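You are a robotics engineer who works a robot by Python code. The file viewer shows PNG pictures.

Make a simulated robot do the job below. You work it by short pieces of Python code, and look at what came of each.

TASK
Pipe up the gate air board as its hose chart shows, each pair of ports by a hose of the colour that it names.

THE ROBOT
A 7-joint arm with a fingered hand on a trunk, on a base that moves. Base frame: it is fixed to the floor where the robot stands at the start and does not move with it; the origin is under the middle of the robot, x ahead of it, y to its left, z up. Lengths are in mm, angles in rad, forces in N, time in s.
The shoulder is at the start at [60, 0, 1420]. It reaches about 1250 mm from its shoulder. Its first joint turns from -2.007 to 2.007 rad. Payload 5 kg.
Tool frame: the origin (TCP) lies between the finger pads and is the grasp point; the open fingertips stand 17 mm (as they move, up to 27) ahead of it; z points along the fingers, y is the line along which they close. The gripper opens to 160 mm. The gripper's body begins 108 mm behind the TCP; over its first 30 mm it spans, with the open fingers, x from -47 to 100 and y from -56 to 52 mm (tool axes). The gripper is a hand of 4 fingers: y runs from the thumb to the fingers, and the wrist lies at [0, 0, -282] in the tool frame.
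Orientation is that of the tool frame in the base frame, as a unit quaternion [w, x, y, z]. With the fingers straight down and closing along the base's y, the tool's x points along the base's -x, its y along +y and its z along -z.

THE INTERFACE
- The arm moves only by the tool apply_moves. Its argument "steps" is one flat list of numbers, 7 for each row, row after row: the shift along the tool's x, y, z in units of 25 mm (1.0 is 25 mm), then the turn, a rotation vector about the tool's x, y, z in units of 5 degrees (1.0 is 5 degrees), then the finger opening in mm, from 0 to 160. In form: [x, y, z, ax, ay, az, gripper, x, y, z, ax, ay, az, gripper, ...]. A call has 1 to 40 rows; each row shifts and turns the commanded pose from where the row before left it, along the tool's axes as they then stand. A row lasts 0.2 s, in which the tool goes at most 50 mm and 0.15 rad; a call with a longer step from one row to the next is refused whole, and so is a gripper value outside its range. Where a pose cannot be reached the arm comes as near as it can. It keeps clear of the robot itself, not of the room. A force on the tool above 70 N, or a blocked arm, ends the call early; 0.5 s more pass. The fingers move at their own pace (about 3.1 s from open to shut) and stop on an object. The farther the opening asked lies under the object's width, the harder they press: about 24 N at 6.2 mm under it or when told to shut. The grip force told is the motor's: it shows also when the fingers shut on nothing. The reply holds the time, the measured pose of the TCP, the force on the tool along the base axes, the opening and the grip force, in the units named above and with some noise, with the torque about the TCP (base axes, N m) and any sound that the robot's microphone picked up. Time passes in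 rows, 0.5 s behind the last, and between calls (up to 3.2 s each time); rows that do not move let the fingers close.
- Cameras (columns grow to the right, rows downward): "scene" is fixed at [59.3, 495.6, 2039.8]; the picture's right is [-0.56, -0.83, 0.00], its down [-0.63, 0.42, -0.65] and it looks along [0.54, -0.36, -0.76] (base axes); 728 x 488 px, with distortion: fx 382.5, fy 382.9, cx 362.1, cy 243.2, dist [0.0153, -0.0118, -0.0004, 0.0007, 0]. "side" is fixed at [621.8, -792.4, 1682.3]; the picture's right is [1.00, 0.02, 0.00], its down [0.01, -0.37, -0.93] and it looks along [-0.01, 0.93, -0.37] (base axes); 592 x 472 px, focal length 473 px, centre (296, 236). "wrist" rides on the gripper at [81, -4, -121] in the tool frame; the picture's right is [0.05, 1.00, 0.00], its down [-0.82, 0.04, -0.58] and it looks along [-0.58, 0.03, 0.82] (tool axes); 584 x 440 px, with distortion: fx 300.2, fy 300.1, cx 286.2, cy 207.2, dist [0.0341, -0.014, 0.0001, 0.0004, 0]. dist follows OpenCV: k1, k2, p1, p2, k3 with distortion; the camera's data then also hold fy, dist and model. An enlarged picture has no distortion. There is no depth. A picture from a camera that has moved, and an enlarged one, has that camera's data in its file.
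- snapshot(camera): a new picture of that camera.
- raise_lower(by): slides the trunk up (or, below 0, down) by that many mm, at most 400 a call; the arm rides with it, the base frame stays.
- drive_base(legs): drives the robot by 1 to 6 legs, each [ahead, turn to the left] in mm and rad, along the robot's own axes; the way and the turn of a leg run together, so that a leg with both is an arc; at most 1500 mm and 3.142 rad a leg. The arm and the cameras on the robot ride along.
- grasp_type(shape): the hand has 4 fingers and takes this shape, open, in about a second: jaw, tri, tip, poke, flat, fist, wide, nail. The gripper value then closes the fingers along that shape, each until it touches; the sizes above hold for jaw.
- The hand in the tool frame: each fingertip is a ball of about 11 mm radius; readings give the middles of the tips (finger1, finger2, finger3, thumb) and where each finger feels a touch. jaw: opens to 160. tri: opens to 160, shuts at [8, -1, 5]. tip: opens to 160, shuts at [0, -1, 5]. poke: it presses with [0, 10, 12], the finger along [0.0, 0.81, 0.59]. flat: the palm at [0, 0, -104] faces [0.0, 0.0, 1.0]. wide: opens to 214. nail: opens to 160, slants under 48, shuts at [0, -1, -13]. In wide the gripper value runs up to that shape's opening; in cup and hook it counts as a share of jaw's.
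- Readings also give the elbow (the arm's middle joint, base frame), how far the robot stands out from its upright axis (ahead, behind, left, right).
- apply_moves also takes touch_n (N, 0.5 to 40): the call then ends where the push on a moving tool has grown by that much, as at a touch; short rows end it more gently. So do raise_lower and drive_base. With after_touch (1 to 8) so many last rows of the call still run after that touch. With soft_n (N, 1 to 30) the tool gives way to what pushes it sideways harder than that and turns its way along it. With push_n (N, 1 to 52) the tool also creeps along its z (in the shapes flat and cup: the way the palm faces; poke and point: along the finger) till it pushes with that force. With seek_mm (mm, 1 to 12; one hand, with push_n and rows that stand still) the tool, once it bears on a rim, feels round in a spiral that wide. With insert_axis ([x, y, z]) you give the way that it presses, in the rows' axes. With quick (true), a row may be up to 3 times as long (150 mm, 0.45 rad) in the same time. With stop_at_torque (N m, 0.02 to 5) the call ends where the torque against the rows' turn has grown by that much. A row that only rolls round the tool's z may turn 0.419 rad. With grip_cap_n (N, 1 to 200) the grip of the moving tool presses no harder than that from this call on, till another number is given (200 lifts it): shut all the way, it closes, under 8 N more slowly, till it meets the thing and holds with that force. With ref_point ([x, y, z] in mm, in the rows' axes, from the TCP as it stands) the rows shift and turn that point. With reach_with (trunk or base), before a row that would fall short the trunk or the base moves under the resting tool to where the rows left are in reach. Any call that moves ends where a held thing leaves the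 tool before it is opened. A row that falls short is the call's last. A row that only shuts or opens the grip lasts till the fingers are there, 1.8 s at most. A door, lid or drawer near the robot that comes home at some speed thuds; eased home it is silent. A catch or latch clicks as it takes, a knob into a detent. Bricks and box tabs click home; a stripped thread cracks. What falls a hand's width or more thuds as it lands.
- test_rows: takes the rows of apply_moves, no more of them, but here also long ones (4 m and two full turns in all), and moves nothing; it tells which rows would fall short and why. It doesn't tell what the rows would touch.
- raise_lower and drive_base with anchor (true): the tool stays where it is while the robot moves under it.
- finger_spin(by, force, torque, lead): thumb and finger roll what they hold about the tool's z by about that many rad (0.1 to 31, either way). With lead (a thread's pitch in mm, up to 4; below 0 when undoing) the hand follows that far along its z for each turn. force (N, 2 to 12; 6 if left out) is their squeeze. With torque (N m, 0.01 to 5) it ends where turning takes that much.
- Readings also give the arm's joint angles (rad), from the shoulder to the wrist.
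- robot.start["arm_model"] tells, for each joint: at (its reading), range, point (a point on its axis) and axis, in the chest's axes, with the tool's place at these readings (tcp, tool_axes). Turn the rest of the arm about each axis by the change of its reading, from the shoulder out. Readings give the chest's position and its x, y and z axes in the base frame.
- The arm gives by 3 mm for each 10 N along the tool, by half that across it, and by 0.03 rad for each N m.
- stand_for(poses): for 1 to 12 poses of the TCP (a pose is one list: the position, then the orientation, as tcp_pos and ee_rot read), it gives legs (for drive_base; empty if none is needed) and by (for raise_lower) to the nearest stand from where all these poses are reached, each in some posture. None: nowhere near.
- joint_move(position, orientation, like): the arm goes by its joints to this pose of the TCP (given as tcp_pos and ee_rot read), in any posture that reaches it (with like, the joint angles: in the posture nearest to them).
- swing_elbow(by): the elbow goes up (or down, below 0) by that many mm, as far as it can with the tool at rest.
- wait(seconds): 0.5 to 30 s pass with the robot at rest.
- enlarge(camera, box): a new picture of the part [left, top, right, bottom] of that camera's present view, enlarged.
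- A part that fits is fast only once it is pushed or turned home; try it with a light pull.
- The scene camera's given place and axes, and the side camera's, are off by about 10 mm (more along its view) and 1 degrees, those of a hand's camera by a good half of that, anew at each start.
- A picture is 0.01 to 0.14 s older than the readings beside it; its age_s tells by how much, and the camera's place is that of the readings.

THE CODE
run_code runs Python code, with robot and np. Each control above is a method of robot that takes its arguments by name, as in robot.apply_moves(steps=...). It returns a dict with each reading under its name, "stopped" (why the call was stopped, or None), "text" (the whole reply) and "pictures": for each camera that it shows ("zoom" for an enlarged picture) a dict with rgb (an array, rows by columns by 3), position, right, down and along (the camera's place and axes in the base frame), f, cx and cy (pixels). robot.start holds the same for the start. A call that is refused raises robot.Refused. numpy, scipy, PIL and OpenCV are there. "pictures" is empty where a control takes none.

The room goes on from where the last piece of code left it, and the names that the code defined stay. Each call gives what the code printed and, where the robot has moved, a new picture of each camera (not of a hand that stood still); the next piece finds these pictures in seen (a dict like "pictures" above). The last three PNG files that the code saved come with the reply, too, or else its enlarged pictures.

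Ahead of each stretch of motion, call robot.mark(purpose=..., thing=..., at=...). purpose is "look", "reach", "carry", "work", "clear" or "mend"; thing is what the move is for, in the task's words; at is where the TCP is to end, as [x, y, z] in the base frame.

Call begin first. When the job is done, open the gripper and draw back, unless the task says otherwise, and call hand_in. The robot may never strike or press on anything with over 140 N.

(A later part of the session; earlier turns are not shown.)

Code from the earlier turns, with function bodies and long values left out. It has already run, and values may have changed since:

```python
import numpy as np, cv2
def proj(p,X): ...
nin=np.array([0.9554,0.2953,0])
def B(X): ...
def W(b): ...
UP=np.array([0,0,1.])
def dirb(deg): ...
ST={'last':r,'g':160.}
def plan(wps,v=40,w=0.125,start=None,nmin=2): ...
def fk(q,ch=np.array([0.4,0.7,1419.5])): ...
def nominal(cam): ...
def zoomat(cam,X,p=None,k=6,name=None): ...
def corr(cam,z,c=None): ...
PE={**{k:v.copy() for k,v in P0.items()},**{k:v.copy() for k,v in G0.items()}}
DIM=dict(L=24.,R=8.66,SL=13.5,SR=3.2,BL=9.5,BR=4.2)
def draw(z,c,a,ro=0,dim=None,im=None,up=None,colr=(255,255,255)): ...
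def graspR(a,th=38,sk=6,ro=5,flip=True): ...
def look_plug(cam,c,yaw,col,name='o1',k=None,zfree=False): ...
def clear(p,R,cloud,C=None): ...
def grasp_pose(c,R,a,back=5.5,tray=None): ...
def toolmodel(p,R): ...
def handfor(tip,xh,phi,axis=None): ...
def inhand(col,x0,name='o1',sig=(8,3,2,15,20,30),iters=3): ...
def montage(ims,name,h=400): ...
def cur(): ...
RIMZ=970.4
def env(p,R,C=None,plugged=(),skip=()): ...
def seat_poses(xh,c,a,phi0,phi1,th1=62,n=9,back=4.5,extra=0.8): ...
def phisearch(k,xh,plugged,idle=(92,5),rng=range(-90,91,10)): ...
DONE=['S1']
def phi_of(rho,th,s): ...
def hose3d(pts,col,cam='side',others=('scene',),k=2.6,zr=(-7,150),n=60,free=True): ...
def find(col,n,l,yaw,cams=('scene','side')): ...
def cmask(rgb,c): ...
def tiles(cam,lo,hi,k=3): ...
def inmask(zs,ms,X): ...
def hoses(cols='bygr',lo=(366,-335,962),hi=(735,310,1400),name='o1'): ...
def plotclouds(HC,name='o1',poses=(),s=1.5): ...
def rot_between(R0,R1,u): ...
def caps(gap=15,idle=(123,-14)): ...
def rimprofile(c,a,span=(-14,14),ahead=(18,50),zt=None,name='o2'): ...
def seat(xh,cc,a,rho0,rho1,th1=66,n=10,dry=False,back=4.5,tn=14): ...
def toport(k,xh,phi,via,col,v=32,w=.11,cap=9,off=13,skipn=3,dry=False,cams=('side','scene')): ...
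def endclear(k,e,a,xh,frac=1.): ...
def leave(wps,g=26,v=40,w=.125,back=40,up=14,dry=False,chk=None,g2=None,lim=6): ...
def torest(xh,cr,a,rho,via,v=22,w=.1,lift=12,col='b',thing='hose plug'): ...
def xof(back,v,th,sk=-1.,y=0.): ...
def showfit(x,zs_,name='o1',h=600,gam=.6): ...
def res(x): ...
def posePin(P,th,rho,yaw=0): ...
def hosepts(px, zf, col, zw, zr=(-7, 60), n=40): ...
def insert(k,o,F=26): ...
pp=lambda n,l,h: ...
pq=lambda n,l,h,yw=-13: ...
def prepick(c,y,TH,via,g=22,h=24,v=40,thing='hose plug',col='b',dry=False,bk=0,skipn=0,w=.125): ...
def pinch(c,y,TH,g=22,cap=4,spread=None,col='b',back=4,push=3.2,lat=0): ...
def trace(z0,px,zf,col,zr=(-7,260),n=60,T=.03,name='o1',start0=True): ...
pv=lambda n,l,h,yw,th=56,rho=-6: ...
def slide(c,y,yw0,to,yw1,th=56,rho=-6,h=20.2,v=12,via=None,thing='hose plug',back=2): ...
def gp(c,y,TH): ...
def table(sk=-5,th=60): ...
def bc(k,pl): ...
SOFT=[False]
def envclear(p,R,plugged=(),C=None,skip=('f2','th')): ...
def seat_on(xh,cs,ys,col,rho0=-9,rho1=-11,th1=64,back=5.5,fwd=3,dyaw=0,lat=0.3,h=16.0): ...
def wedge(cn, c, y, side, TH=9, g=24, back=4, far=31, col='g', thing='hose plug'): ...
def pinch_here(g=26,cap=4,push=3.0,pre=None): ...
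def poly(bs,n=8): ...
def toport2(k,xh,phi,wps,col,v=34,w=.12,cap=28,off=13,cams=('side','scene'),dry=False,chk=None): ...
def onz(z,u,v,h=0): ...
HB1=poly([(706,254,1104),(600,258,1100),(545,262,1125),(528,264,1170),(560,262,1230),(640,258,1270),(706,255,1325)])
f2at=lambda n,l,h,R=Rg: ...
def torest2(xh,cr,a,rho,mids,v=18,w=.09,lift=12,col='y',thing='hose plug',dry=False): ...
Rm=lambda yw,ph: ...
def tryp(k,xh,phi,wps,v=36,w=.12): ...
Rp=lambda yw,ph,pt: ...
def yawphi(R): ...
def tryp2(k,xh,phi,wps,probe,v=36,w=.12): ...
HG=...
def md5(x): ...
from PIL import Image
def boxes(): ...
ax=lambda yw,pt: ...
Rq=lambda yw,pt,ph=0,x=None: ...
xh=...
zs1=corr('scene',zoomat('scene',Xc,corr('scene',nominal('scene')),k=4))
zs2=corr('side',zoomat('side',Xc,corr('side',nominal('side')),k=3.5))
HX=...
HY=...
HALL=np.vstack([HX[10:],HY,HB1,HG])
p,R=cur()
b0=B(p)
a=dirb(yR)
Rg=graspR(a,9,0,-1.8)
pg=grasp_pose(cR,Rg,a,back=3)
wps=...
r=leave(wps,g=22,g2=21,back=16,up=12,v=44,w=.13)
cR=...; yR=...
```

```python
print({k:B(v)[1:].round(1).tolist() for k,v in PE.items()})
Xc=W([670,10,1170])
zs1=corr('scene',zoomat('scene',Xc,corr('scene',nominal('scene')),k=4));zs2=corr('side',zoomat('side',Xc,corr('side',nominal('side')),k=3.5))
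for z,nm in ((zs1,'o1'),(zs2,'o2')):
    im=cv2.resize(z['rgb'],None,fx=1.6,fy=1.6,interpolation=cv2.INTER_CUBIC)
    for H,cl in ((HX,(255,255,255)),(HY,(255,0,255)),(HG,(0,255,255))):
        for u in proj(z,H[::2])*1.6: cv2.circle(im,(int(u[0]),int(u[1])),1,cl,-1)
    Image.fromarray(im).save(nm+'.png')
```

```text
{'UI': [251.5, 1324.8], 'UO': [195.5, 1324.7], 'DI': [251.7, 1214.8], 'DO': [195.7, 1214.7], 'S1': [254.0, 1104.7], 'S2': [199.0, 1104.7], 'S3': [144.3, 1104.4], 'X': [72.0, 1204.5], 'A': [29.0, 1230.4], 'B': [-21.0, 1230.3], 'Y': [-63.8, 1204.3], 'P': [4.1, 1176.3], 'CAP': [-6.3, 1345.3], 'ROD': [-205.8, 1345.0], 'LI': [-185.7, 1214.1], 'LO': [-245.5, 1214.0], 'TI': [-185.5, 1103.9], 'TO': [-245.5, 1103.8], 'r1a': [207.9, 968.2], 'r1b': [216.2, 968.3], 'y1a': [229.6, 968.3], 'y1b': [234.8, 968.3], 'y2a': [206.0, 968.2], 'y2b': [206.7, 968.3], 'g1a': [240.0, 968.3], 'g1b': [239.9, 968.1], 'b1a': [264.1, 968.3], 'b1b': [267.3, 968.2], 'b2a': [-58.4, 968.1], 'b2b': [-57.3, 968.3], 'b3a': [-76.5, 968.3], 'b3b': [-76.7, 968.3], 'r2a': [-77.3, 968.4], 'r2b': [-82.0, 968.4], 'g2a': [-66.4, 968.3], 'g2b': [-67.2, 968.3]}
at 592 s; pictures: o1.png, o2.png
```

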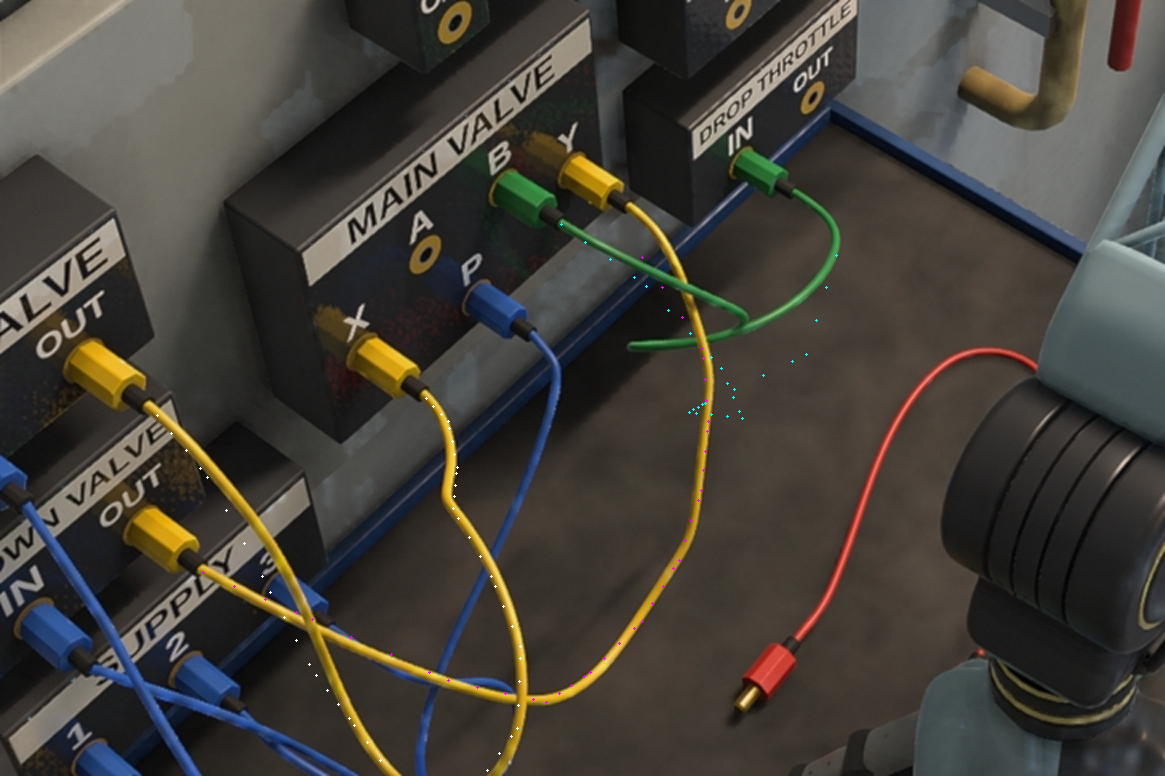

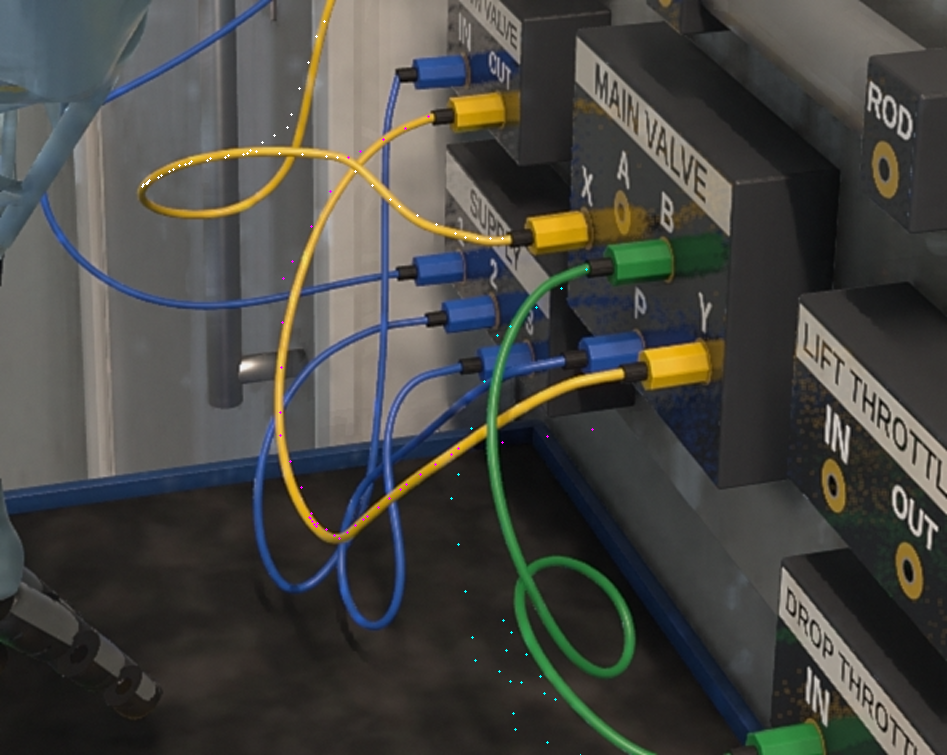

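```python
S=lambda L:[(u/1.6,v/1.6) for u,v in L]
HG=trace(zs2,S([(590,268),(540,295),(505,345),(492,420),(498,500),(522,575),(560,645),(610,675),(632,640),(600,585),(555,562),(520,590),(530,650),(580,710),(640,752)]),[zs1],'g',zr=(60,270),start0=False,name='o1',n=70)
print(np.array([B(x) for x in HG[::6]]).round(0).tolist())
HP=trace(zs1,S([(532,335),(553,375),(535,450),(497,550),(455,640),(425,720),(420,770)]),[zs2],'b',zr=(10,215),start0=False,name='o2',n=30)
print(np.array([B(x) for x in HP[::4]]).round(0).tolist())
HY=poly([(704,195.5,1215),(670,185,1205),(628,150,1160),(608,110,1100),(616,75,1070),(606,49,1091),(611,17,1098),(617,-7,1121),(628,-26,1145),(645,-43,1168),(675,-60,1195),(704,-63.8,1204)])
SOFT[0]=False
for th in (58,64,70):
  for phi in (-115,-105,-95,-50,-45,-40,-35,-30,95,105,115):
    x_=xof(5.8,0,th,sk=-4);p,R=handfor(PE['A']+nin*DIM['SL'],x_,phi);C=caps(gap=13,idle=(95,4.5));e=env(p,R,C,DONE,skip=('f2','th'))
    e=sorted((v[0],k,v[1]) for k,v in e.items())[:3]
    hs={n:min((v,k) for k,v in clear(p,R,H,C).items()) for n,H in (('X',HX),('y2',HY),('g',HG),('P',HP))}
    print(th,phi,e,{k:v for k,v in hs.items() if v[0]<15})
SOFT[0]=True
```

```text
[[707.0, -22.0, 1232.0], [676.0, -31.0, 1220.0], [659.0, -46.0, 1198.0], [652.0, -66.0, 1173.0], [654.0, -82.0, 1147.0], [662.0, -94.0, 1121.0], [680.0, -112.0, 1100.0], [699.0, -100.0, 1112.0], [678.0, -88.0, 1135.0], [651.0, -102.0, 1130.0], [653.0, -137.0, 1117.0], [662.0, -164.0, 1114.0]]
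[[705.0, 4.0, 1177.0], [679.0, 22.0, 1173.0], [676.0, 38.0, 1146.0], [672.0, 60.0, 1128.0], [670.0, 82.0, 1107.0], [668.0, 105.0, 1089.0], [664.0, 127.0, 1071.0], [659.0, 145.0, 1046.0]]
58 -115 [(10.5, 'th', 'P'), (11.5, 'f1', 'main'), (31.8, 'f3', 'cap')] {'X': (-11.8, 'palm'), 'y2': (-9.9, 'cam'), 'P': (-3.5, 'th')}
58 -105 [(16.1, 'th', 'P'), (19.4, 'f1', 'main'), (26.2, 'f3', 'cap')] {'X': (-24.2, 'palm'), 'y2': (-8.3, 'cam'), 'P': (6.4, 'th')}
58 -95 [(10.5, 'th', 'X'), (24.8, 'f1', 'main'), (26.2, 'f3', 'cap')] {'X': (-20.6, 'palm'), 'y2': (9.4, 'cam')}
58 -50 [(-7.3, 'th', 'X'), (4.7, 'f1', 'cap'), (20.7, 'f2', 'B')] {'X': (-9.3, 'th')}
58 -45 [(-3.3, 'th', 'X'), (8.3, 'f1', 'main'), (19.0, 'f2', 'B')] {'X': (-4.7, 'th')}
58 -40 [(-0.5, 'th', 'X'), (2.6, 'f1', 'main'), (17.0, 'f2', 'B')] {'X': (-0.1, 'th')}
58 -35 [(-2.7, 'f1', 'main'), (1.9, 'th', 'X'), (14.7, 'f2', 'B')] {'X': (4.5, 'th')}
58 -30 [(-5.6, 'f1', 'main'), (4.5, 'th', 'X'), (12.1, 'f2', 'B')] {'X': (9.3, 'th')}
58 95 [(3.4, 'f2', 'P'), (17.2, 'f1', 'P'), (23.2, 'th', 'B')] {'y2': (-9.4, 'f1'), 'g': (1.0, 'f1'), 'P': (-2.2, 'f2')}
58 105 [(9.8, 'f2', 'P'), (17.1, 'th', 'B'), (17.5, 'f1', 'P')] {'y2': (-9.7, 'f1'), 'g': (8.2, 'palm'), 'P': (-8.4, 'f2')}
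58 115 [(11.0, 'th', 'B'), (14.5, 'f2', 'X'), (15.1, 'f1', 'main')] {'y2': (-3.5, 'f1'), 'g': (6.0, 'palm'), 'P': (-2.7, 'f2')}
64 -115 [(10.5, 'th', 'P'), (13.6, 'f1', 'main'), (27.4, 'f3', 'cap')] {'X': (-6.3, 'palm'), 'y2': (-10.3, 'cam'), 'P': (-4.4, 'th')}
64 -105 [(15.8, 'th', 'P'), (21.0, 'f1', 'main'), (23.2, 'f3', 'cap')] {'X': (-10.9, 'palm'), 'y2': (5.5, 'cam'), 'P': (4.9, 'th')}
64 -95 [(11.9, 'th', 'X'), (23.4, 'f3', 'cap'), (26.0, 'f1', 'main')] {'X': (-8.3, 'palm')}
64 -50 [(-7.8, 'th', 'X'), (6.9, 'f1', 'cap'), (19.8, 'f2', 'B')] {'X': (-14.2, 'th')}
64 -45 [(-4.2, 'th', 'X'), (8.4, 'f1', 'main'), (17.8, 'f2', 'B')] {'X': (-9.5, 'th')}
64 -40 [(-0.6, 'th', 'X'), (2.9, 'f1', 'main'), (15.5, 'f2', 'B')] {'X': (-4.7, 'th')}
64 -35 [(-1.1, 'f1', 'main'), (2.0, 'th', 'X'), (13.0, 'f2', 'B')] {'X': (0.2, 'th')}
64 -30 [(-3.0, 'f1', 'main'), (4.5, 'th', 'X'), (9.9, 'f2', 'B')] {'X': (5.0, 'th')}
64 95 [(8.2, 'f2', 'P'), (17.7, 'f1', 'P'), (24.3, 'th', 'B')] {'y2': (-1.2, 'f1'), 'g': (13.3, 'f1'), 'P': (-4.6, 'f2')}
64 105 [(14.9, 'f2', 'P'), (18.3, 'th', 'B'), (19.2, 'f1', 'main')] {'y2': (-0.0, 'f1'), 'P': (-3.0, 'f2')}
64 115 [(12.3, 'th', 'B'), (12.5, 'f2', 'X'), (15.9, 'f1', 'main')] {'y2': (3.1, 'f1'), 'g': (8.5, 'cam'), 'P': (-0.3, 'f1')}
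70 -115 [(10.2, 'th', 'P'), (16.7, 'f1', 'main'), (22.5, 'f3', 'cap')] {'X': (4.7, 'palm'), 'y2': (5.5, 'cam'), 'P': (-5.0, 'th')}
70 -105 [(15.8, 'th', 'P'), (20.3, 'f3', 'cap'), (23.4, 'f1', 'main')] {'X': (4.1, 'palm'), 'P': (4.6, 'th')}
70 -95 [(12.8, 'th', 'X'), (20.7, 'f3', 'cap'), (24.1, 'f1', 'cap')] {'X': (-8.1, 'cam'), 'P': (14.1, 'th')}
70 -50 [(-7.5, 'th', 'X'), (10.2, 'f1', 'cap'), (18.1, 'f2', 'B')] {'X': (-13.6, 'th')}
70 -45 [(-4.4, 'th', 'X'), (7.8, 'f1', 'main'), (15.9, 'f2', 'B')] {'X': (-13.1, 'th')}
70 -40 [(-1.0, 'th', 'X'), (3.1, 'f1', 'main'), (13.2, 'f2', 'B')] {'X': (-8.2, 'th')}
70 -35 [(0.5, 'f1', 'main'), (2.3, 'th', 'X'), (10.2, 'f2', 'B')] {'X': (-3.1, 'th')}
70 -30 [(-0.2, 'f1', 'main'), (4.7, 'th', 'X'), (7.2, 'f2', 'B')] {'X': (1.8, 'th'), 'g': (12.8, 'f2')}
70 95 [(13.8, 'f2', 'P'), (19.8, 'f1', 'P'), (23.3, 'f3', 'main')] {'y2': (7.4, 'f1'), 'P': (-2.1, 'f2')}
70 105 [(15.6, 'f2', 'X'), (19.1, 'th', 'B'), (20.1, 'f1', 'main')] {'y2': (10.5, 'f1'), 'P': (3.1, 'f1')}
70 115 [(9.7, 'f2', 'X'), (13.2, 'th', 'B'), (16.3, 'f1', 'main')] {'y2': (14.0, 'f1'), 'P': (-7.3, 'f1')}
at 592 s; pictures: o1.png, o2.png
```

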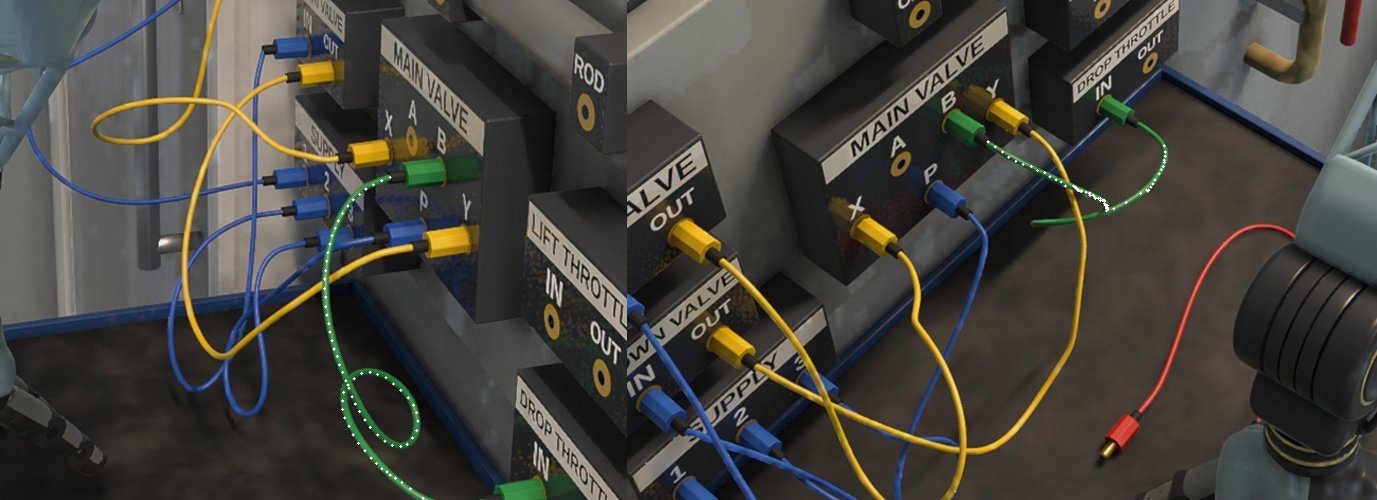

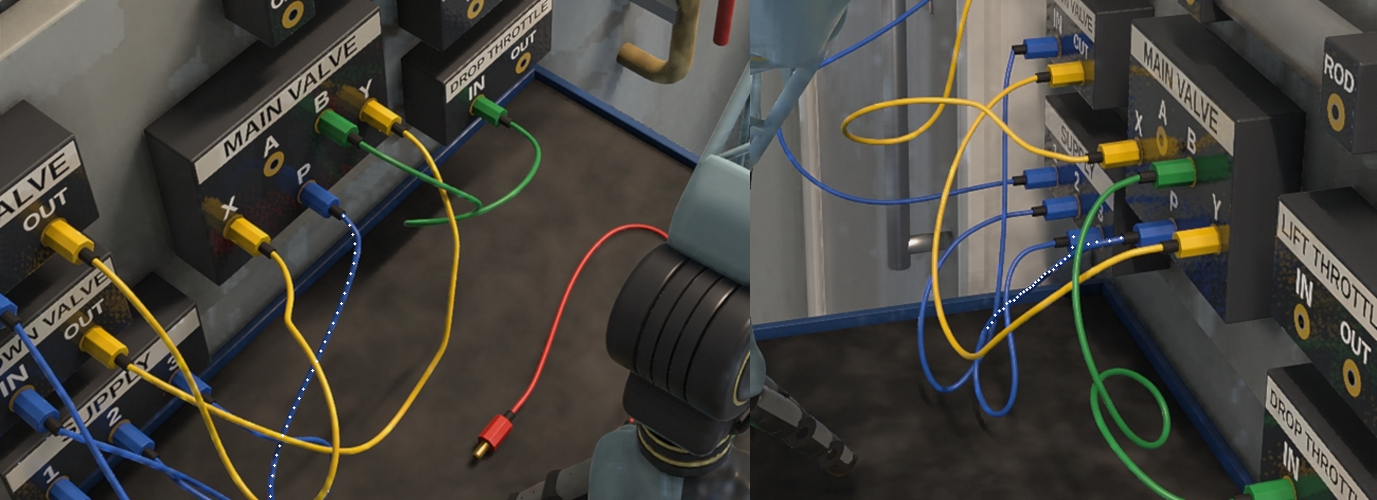

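```python
robot.mark(purpose='reach',thing='red hose plug for MAIN VALVE A',at=[float(x) for x in grasp_pose(cR,Rg,dirb(yR),back=3)])
xh=pinch(cR,yR,9,g=21,col='r',back=3,push=3)
```

```text
down [408.   21.3 981.5] [0.9, -0.7, 0.1] []
stopped: None | B [406.8  22.  979.3]
{'time': 595.7, 'tcp_pos': [381.8, 142.0, 979.3], 'ft_force': [0.5, -1.1, 2.2], 'wrist_torque': [0.01, -0.04, -0.04], 'width': 12.8, 'grasp_force': 3.6, 'fingertips': [[30.7, 113.5, -5.8], [-0.7, 16.3, 5.4], [-29.4, 111.7, -4.2], [0.8, -18.1, 4.1]], 'joint angles': [0.504, 1.536, 0.693, 2.239, 1.093, -0.766, -2.063], 'elbow': [511.2, -218.3, 1563.8]}
['mean force: [0.16, 0.12, 2.17]', 'touch: [-, [-1.8, 8.9, 10.5], -, [-2.1, -10.0, 10.5]]', "joints allow a turn about the tool's z of: [1.571, -4.189]", 'stops so far: 1, the hardest at 77 N']
x0 [ 0.4  0.  10.8  9.   0.   0. ]
in hand [ 1.4 -0.2 11.5  8.3 -0.4  1.6] fit 45 tip [393.8  46.1 968.1] pitch 0.7 yaw 117.3
at 596 s; pictures: scene, wrist, side, o1.png
```

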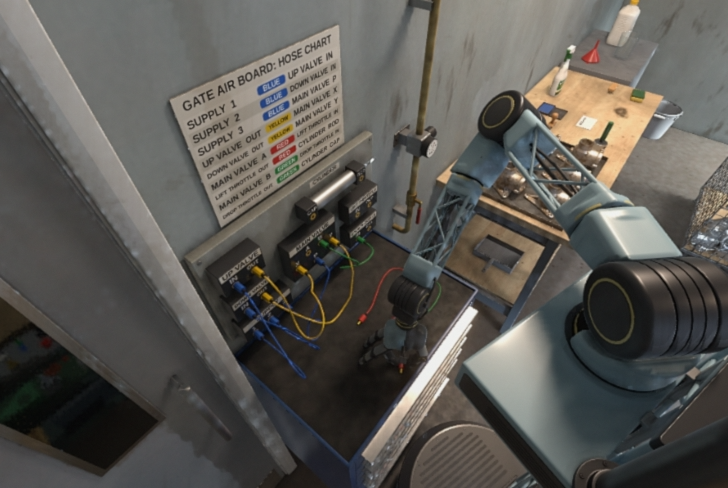

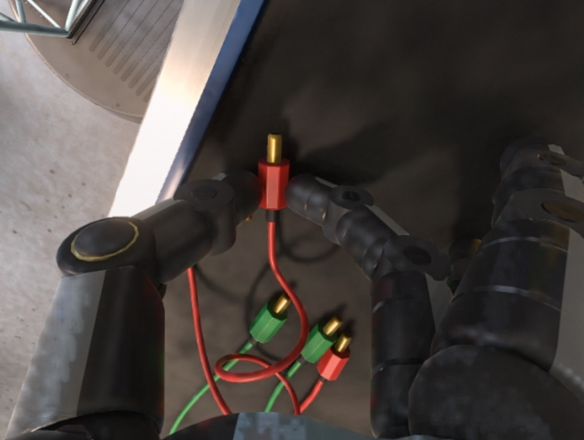

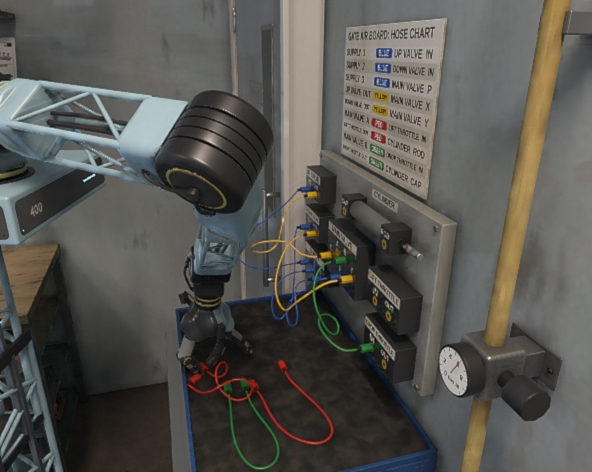

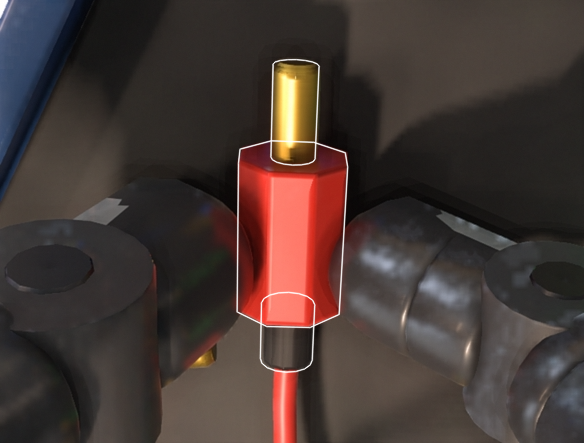

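```python
xs=xh.copy();xs[4]=-2.5
for yw in (90,100,110):
  for rho in (-9,-12,-15):
    cc=W([357,170,RIMZ+8.2]);sp,xe=seat_poses(xs,cc,dirb(yw),phi_of(rho+3,xs[3],xs[4]),phi_of(rho,65,xs[4]),th1=65,n=10,back=5.8)
    C=caps(gap=13,idle=(117,-9));e=env(*sp[-1],C,DONE);e2=env(*sp[-1],caps(gap=13,idle=(107,-2)),DONE)
    print(yw,rho,{k:e[k] for k in ('f2','th','f3','palm')},e2['f3'])
```

```text
90 -9 {'f2': (5.0, 'rimF'), 'th': (4.5, 'rimF'), 'f3': (5.0, 'tray'), 'palm': (4.3, 'rimF')} (0.4, 'tray')
90 -12 {'f2': (5.4, 'rimF'), 'th': (4.0, 'rimF'), 'f3': (11.2, 'tray'), 'palm': (4.0, 'rimF')} (6.3, 'tray')
90 -15 {'f2': (5.9, 'rimF'), 'th': (3.6, 'rimF'), 'f3': (17.3, 'tray'), 'palm': (3.7, 'rimF')} (12.0, 'tray')
100 -9 {'f2': (5.5, 'rimF'), 'th': (3.2, 'rimF'), 'f3': (5.0, 'tray'), 'palm': (9.2, 'rimF')} (0.4, 'tray')
100 -12 {'f2': (6.0, 'rimF'), 'th': (2.8, 'rimF'), 'f3': (11.2, 'tray'), 'palm': (8.6, 'rimF')} (6.3, 'tray')
100 -15 {'f2': (6.5, 'rimF'), 'th': (2.3, 'rimF'), 'f3': (17.3, 'tray'), 'palm': (8.1, 'rimF')} (12.0, 'tray')
110 -9 {'f2': (5.7, 'rimF'), 'th': (1.5, 'rimF'), 'f3': (5.0, 'tray'), 'palm': (13.6, 'tray')} (0.4, 'tray')
110 -12 {'f2': (6.1, 'rimF'), 'th': (1.0, 'rimF'), 'f3': (11.2, 'tray'), 'palm': (13.2, 'tray')} (6.3, 'tray')
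110 -15 {'f2': (6.6, 'rimF'), 'th': (0.5, 'rimF'), 'f3': (17.3, 'tray'), 'palm': (12.3, 'rimF')} (12.0, 'tray')
at 596 s; pictures: none, as the robot has not moved
```

```python
cc=W([357.2,200,RIMZ+8.2]);ar=dirb(102)
xh1=torest2(xh,cc,ar,-9,[([392,100,1003],.4,0),([368,175,1003],.9,0)],col='r',thing='red hose plug')
if xh1 is not None:
    c_,a_,_,_=toolmodel(*cur())(xh1);print(B(c_).round(1));rimprofile(W([357.2,B(c_)[1],0]),dirb(90),span=(-14,14),ahead=(22,54))
```

```text
16 min 2 (19.5, 'f1/tray')
stopped: None | B [354.8 198.6 996.2]
{'time': 599.3, 'tcp_pos': [279.6, 295.2, 996.2], 'ft_force': [-0.2, 0.0, -0.1], 'wrist_torque': [-0.01, 0.02, -0.05], 'width': 12.4, 'grasp_force': 3.9, 'fingertips': [[30.0, 106.2, -0.6], [-0.7, 16.3, 5.4], [-29.4, 105.5, -1.2], [0.8, -18.1, 4.1]], 'joint angles': [0.354, 1.876, 0.838, 2.372, 0.634, -1.218, -1.384], 'elbow': [509.4, -132.4, 1404.9]}
['touch: [-, [0.1, 7.7, 7.9], -, [-0.5, -7.7, 9.1]]', "joints allow a turn about the tool's z of: [0.0, -4.538]", 'stops so far: 1, the hardest at 77 N']
in hand [ 1.   0.2 12.8  7.  -1.6 -0.5] fit 44 tip [350.8 224.7 984. ] pitch 1.2 yaw 103.9
[357.  199.7 983.5]
at 599 s; pictures: scene, wrist, side, o1.png, o2.png
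```

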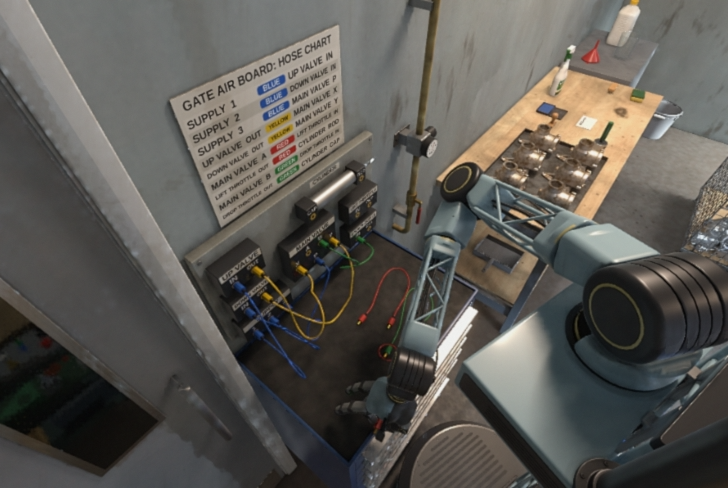

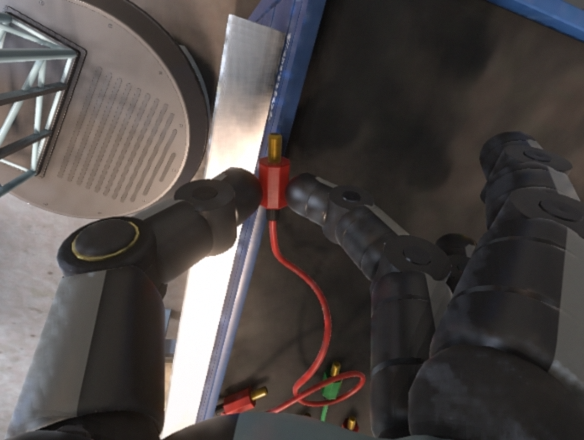

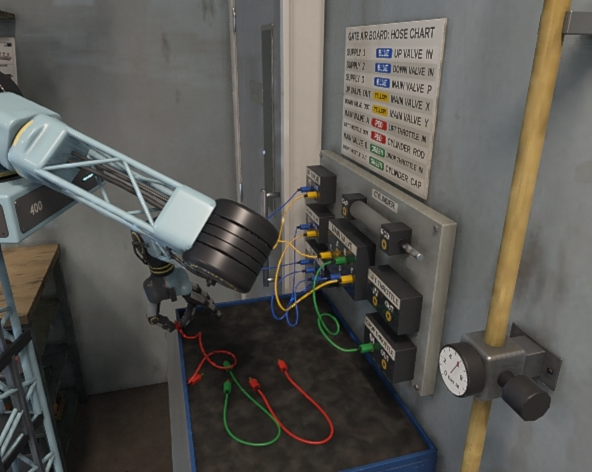

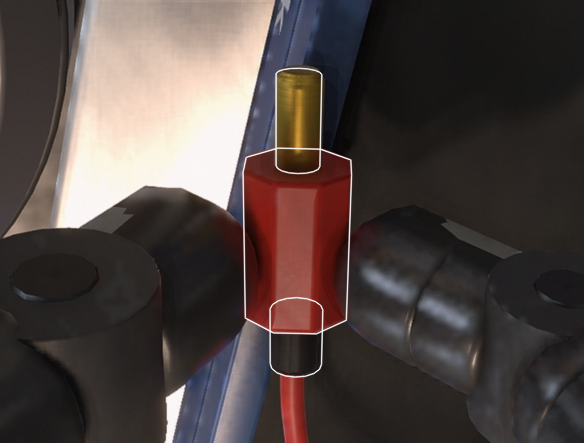

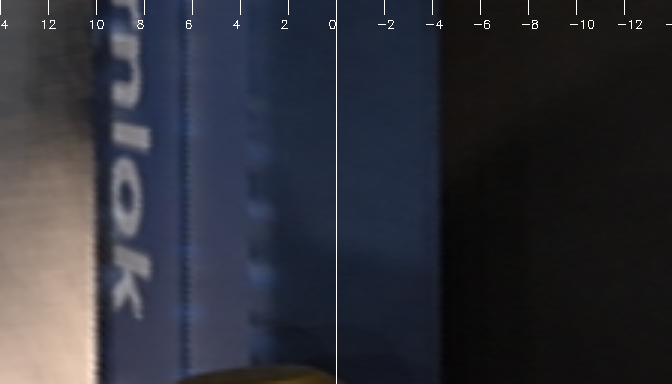

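```python
xe=seat(xh1,W([357.3,200,RIMZ+8.2]),dirb(102),-9,-12,th1=66,n=10,back=6.2)
if xe is not None: xh=inhand('r',xe,sig=(4,2,3,10,8,30))
```

```text
low {'f2': 10.7, 'th': 1.7, 'f1': 64.6, 'f3': 10.8, 'cam': 97.9, 'palm': 10.6} env (np.float64(7.6), 'palm', 'rimF') (np.float64(43.8), 'f1', 'tray')
stopped: None | B [358.1 190.2 980. ]
{'time': 602.8, 'tcp_pos': [285.3, 288.1, 980.0], 'ft_force': [0.0, 0.7, 2.2], 'wrist_torque': [0.02, -0.02, 0.0], 'width': 13.6, 'grasp_force': 1.1, 'fingertips': [[29.9, 116.6, -8.9], [0.0, 17.1, 7.0], [-30.3, 114.9, -7.2], [0.8, -18.1, 4.1]], 'joint angles': [0.654, 1.824, 0.51, 2.016, 0.44, 0.318, -1.611], 'elbow': [452.3, -271.2, 1417.3]}
['touch: [-, [0.9, 8.6, 4.2], -, [-0.8, -7.2, 5.3]]', "joints allow a turn about the tool's z of: [5.236, -0.175]", 'stops so far: 1, the hardest at 77 N']
in hand [ 0.4  1.1 11.4 58.6 -3.6  7.2] fit 31 tip [352.5 225.7 978.9] pitch 6.7 yaw 104.6
at 603 s; pictures: scene, wrist, side, o1.png
```

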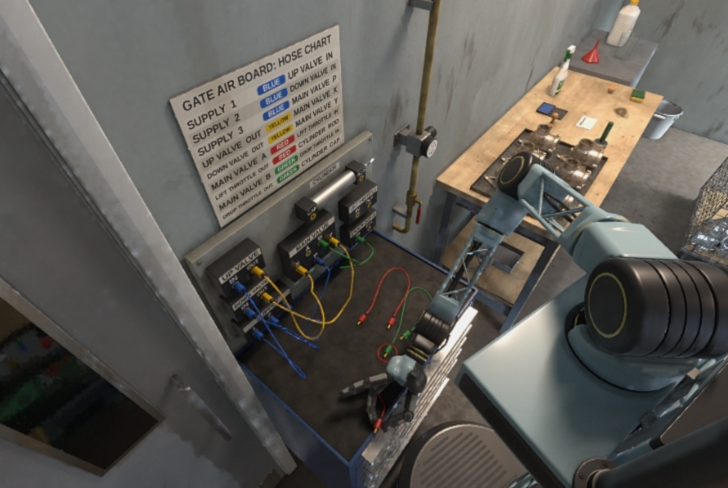

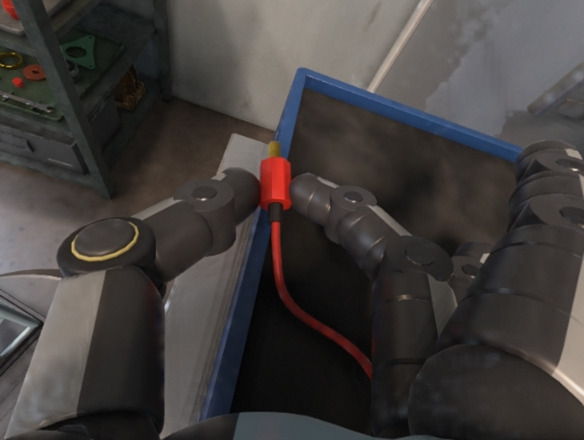

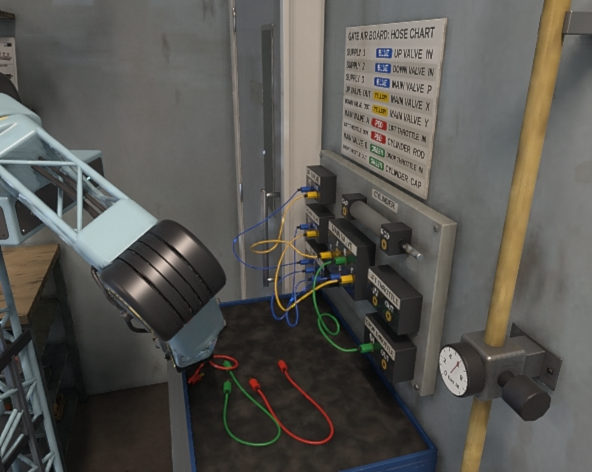

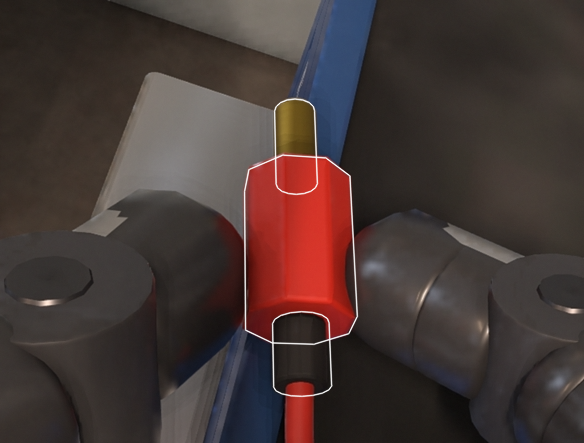

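```python
p,R=cur();md=toolmodel(p,R);c_=md(xh)[0]
zw=corr('wrist',zoomat('wrist',c_,corr('wrist',nominal('wrist')),k=4));zc=corr('scene',zoomat('scene',c_,corr('scene',nominal('scene')),k=12))
x_=xh.copy();x_[3]=66
montage([draw(zw,*md(xh),up=-R[:,1]),draw(zw,*md(x_),up=-R[:,1]),draw(zc,*md(x_),up=-R[:,1])],'o1',h=420)
Xc=W([440,0,985])
z1=corr('scene',zoomat('scene',Xc,corr('scene',nominal('scene')),k=6));z2=corr('side',zoomat('side',Xc,corr('side',nominal('side')),k=5))
Image.fromarray(z1['rgb']).save('o2.png');Image.fromarray(z2['rgb']).save('o3.png')
```

```text
at 603 s; pictures: o1.png, o2.png, o3.png
```

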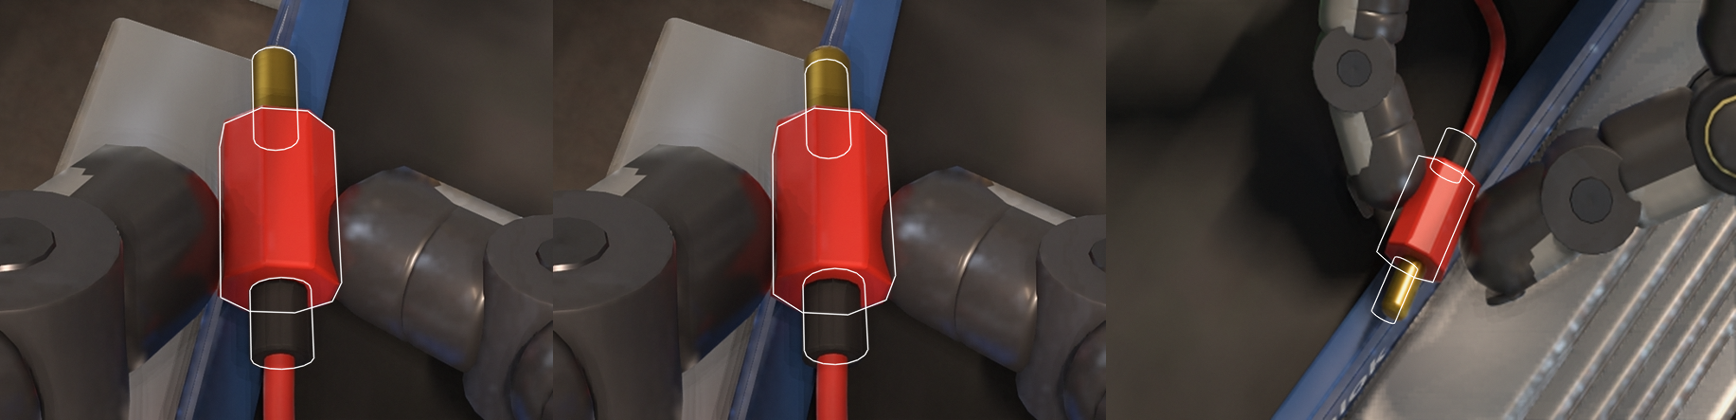

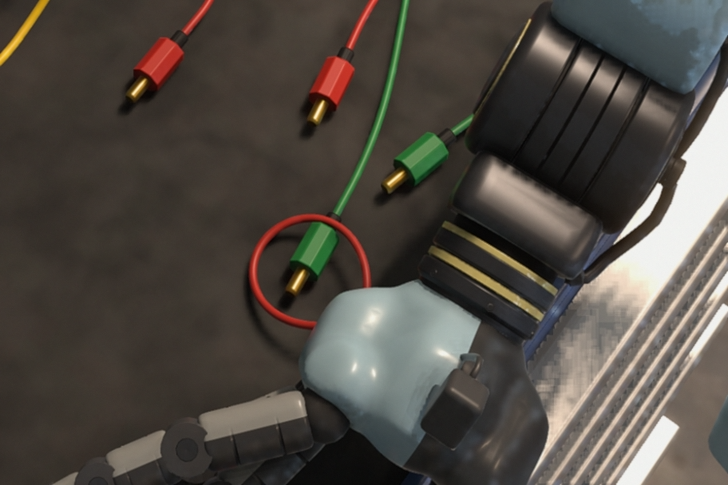

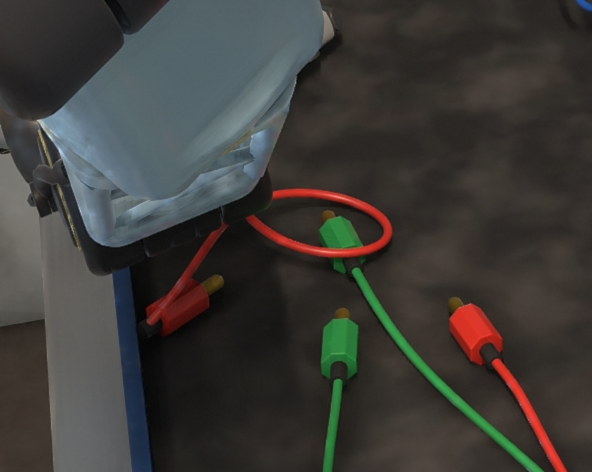

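```python
xh[3]=61;xh[:3]=xof(6,1,61)[:3]+[0,.5,0]
HALL=np.vstack([HX,HY,HB1,HG,HP])
p,R=cur()
wps=[(p+W([2,-2,30]),R),(W([400,160,1100]),Rp(88,-10,np.radians(4))),(W([500,90,1215]),Rp(48,-14,np.radians(10))),(W([610,40,1262]),Rp(12,-24,np.radians(8)))]
print(tryp('A',xh,-30,wps));toport2('A',xh,-30,wps,'r',dry=True,chk=HALL)
SOFT[0]=False;phisearch('A',xh,DONE,idle=(95,4.5),rng=range(-40,-19,4));SOFT[0]=True
```

```text
(21, 'would fall short: row 11, 12, 13, 14, 15, 18, 19, 21 (row 11: joint 4 at its end (1 is at the shoulder); short')
20 min 19 (12.9, 'th/X') [7.1, 27.3, 58.4, 85.3, 107.9, 132.9, 135.8, 116.4, 104.0, 97.5, 93.6, 79.1, 69.1, 64.8, 63.6, 62.9, 50.4, 24.4, 15.7, 12.9]
hose [134.9, 119.5, 102.5, 91.7, 86.3, 66.6, 53.1, 52.4, 60.6, 74.6, 78.0, 67.8, 60.5, 59.3, 58.0, 53.9, 32.3, 10.8, -0.8, -2.7]
would fall short: row 11, 12, 13, 14, 15, 19 (row 11: joint 4 at its end (1 is at the shoulder); short by 25.0 mm and 0.122 rad; another posture of the arm reaches the last pose; with reach_with the r
A -40:-0(th/X) -36:-1(f1/main) -32:-3(f1/main) -28:-5(f1/main) -24:-5(f1/main) -20:-5(f1/main)
at 603 s; pictures: scene, wrist, side
```

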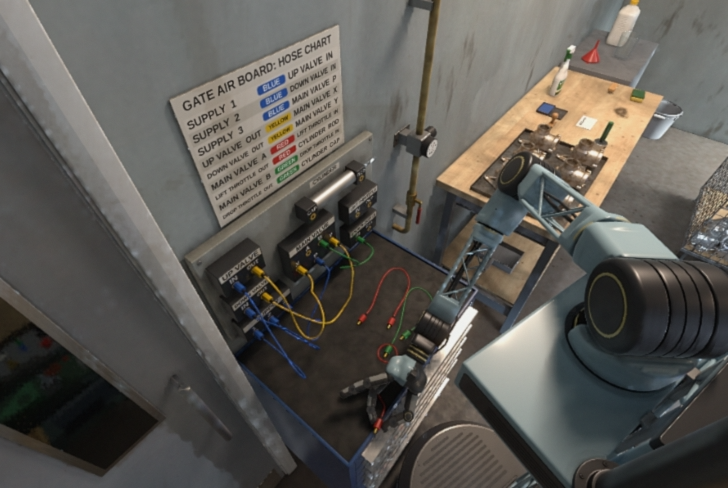

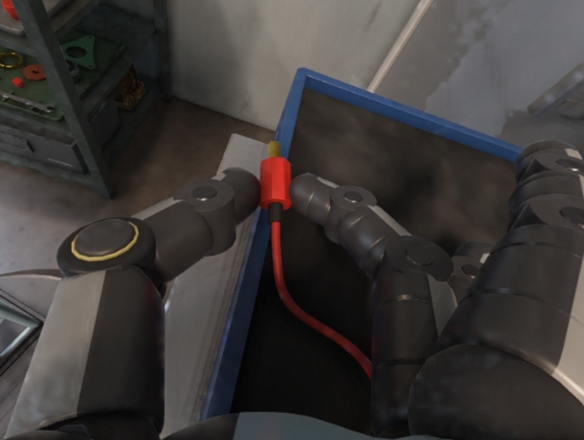

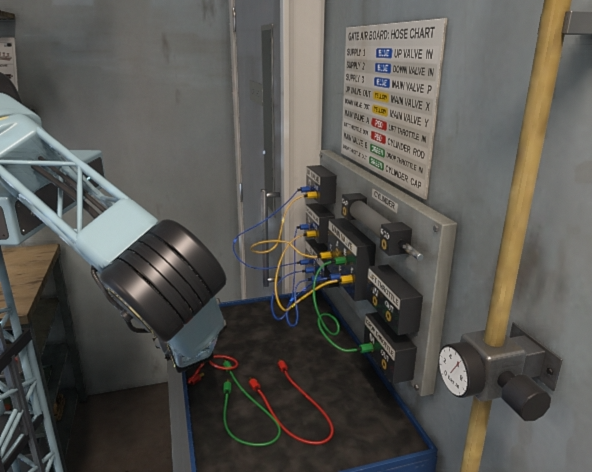

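```python
q=np.array(ST['last']['joint angles']);CH=np.array(ST['last']['chest position']);print(CH)
def wd(p,R): return np.linalg.norm(p-R[:,2]*282-(CH+[60,0,0]))
for q4 in (2.566,2.5,2.4):
    qq=q.copy();qq[3]=q4;a_,b_,_=fk(qq,CH);print(q4,round(wd(a_,b_)))
pi,Ri=handfor(PE['A']-nin*13,xh,-30);print([round(wd(*x)) for x in plan(wps+[(pi-nin*22,Ri),(pi,Ri)],36,.12)])
rd=np.radians
for nm,w in dict(a=[(W([430,140,1085]),Rp(88,-10,rd(4))),(W([545,70,1190]),Rp(55,-14,rd(14))),(W([630,38,1245]),Rp(20,-22,rd(14)))],
                 b=[(W([430,140,1085]),Rp(88,-10,rd(4))),(W([545,60,1190]),Rp(62,-10,rd(20))),(W([635,35,1250]),Rp(28,-15,rd(20)))]).items():
    w=[(p+W([2,-2,30]),R)]+w
    print(nm,[round(wd(*x)) for x in plan(w+[(pi-nin*22,Ri),(pi,Ri)],36,.12)],tryp('A',xh,-30,w),[min(clear(a_,b_,HALL,caps(idle=(94,4.5))).values()) for a_,b_ in plan(w+[(pi-nin*22,Ri),(pi,Ri)],36,.12)])
```

```text
[   0.4    0.1 1580.4]
2.566 357
2.5 386
2.4 430
[579, 557, 519, 488, 461, 435, 410, 389, 370, 355, 343, 333, 328, 329, 338, 357, 391, 439, 459, 465]
a [579, 557, 531, 516, 502, 482, 464, 447, 431, 417, 402, 390, 382, 379, 384, 396, 414, 441, 458, 465] (21, 'would fall short: row 15, 16, 17, 18, 19, 20, 21 (row 15: joint 5 at its end (1 is at the shoulder); short by ') [134.3, 118.8, 101.9, 93.2, 80.4, 55.8, 38.9, 37.9, 36.8, 32.3, 31.7, 21.6, 16.9, 24.0, 31.4, 34.7, 22.6, 10.5, -0.4, -2.7]
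b [579, 557, 530, 515, 501, 488, 476, 467, 458, 447, 431, 418, 407, 400, 396, 397, 403, 418, 441, 458, 465] (22, 'would fall short: row 16, 17, 18, 19, 20, 22 (row 16: joint 5 at its end (1 is at the shoulder); short by 6.0 ') [134.2, 118.5, 101.3, 92.8, 79.1, 54.3, 35.4, 33.4, 29.5, 25.4, 24.2, 5.9, 2.7, 16.1, 24.4, 29.5, 32.5, 21.7, 10.4, -0.3, -2.7]
at 603 s; pictures: scene, wrist, side
```

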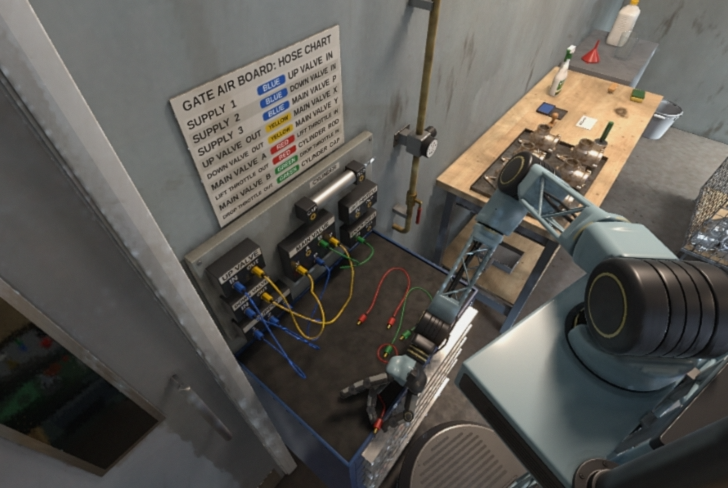

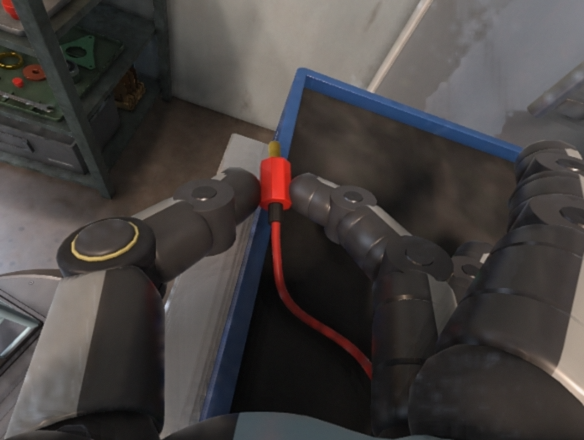

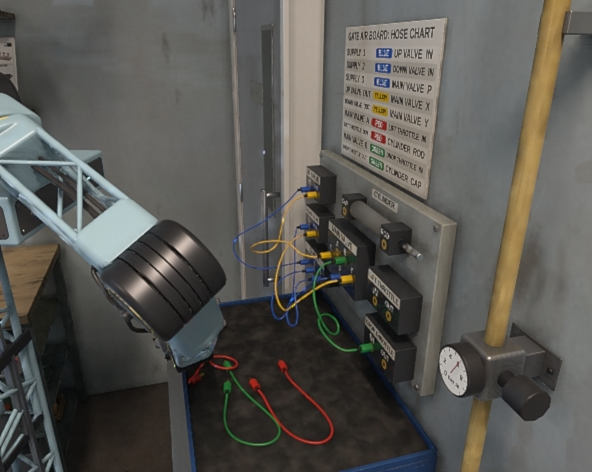

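```python
V=dict(a=[(W([400,160,1060]),Rp(96,-8,rd(28))),(W([490,95,1185]),Rp(60,-8,rd(35))),(W([610,42,1255]),Rp(18,-20,rd(22)))],
       b=[(W([400,160,1060]),Rp(92,0,rd(30))),(W([500,90,1190]),Rp(50,0,rd(35))),(W([615,40,1255]),Rp(14,-15,rd(20)))],
       c=[(W([410,160,1060]),Rp(85,-8,rd(25))),(W([500,95,1170]),Rp(42,-8,rd(30))),(W([610,42,1245]),Rp(10,-20,rd(20)))])
for nm,w in V.items():
    w=V[nm]=[(p+W([2,-2,24]),R)]+w;ps=plan(w+[(pi-nin*22,Ri),(pi,Ri)],36,.12)
    print(nm,min(round(wd(*x)) for x in ps),tryp('A',xh,-30,w),[min(clear(a_,b_,HALL,caps(idle=(94,4.5))).values()) for a_,b_ in ps])
```

```text
a 348 (21, 'would fall short: row 12, 13, 16, 17, 18, 19, 20, 21 (row 12: joint 4 at its end (1 is at the shoulder); short') [134.3, 118.3, 99.7, 91.6, 86.6, 69.8, 63.3, 62.7, 66.9, 63.2, 60.4, 59.6, 51.3, 47.7, 47.3, 43.5, 25.5, 10.9, -0.5, -2.7]
b 350 (22, 'would fall short: row 14, 15, 17, 18, 19, 20, 22 (row 14: joint 4 at its end (1 is at the shoulder); short by ') [133.8, 120.0, 108.8, 102.9, 101.0, 88.1, 72.9, 66.7, 63.1, 62.0, 60.5, 56.4, 54.3, 53.2, 45.5, 43.4, 43.1, 25.2, 10.9, -0.4, -2.7]
c 342 (21, 'would fall short: row 13, 14, 16, 17, 18, 19, 21 (row 13: joint 4 at its end (1 is at the shoulder); short by ') [134.1, 120.0, 107.0, 99.5, 99.9, 83.7, 70.5, 66.6, 62.9, 61.4, 62.2, 59.6, 59.8, 54.4, 52.4, 44.2, 26.4, 11.0, -0.6, -2.7]
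at 603 s; pictures: scene, wrist, side
```

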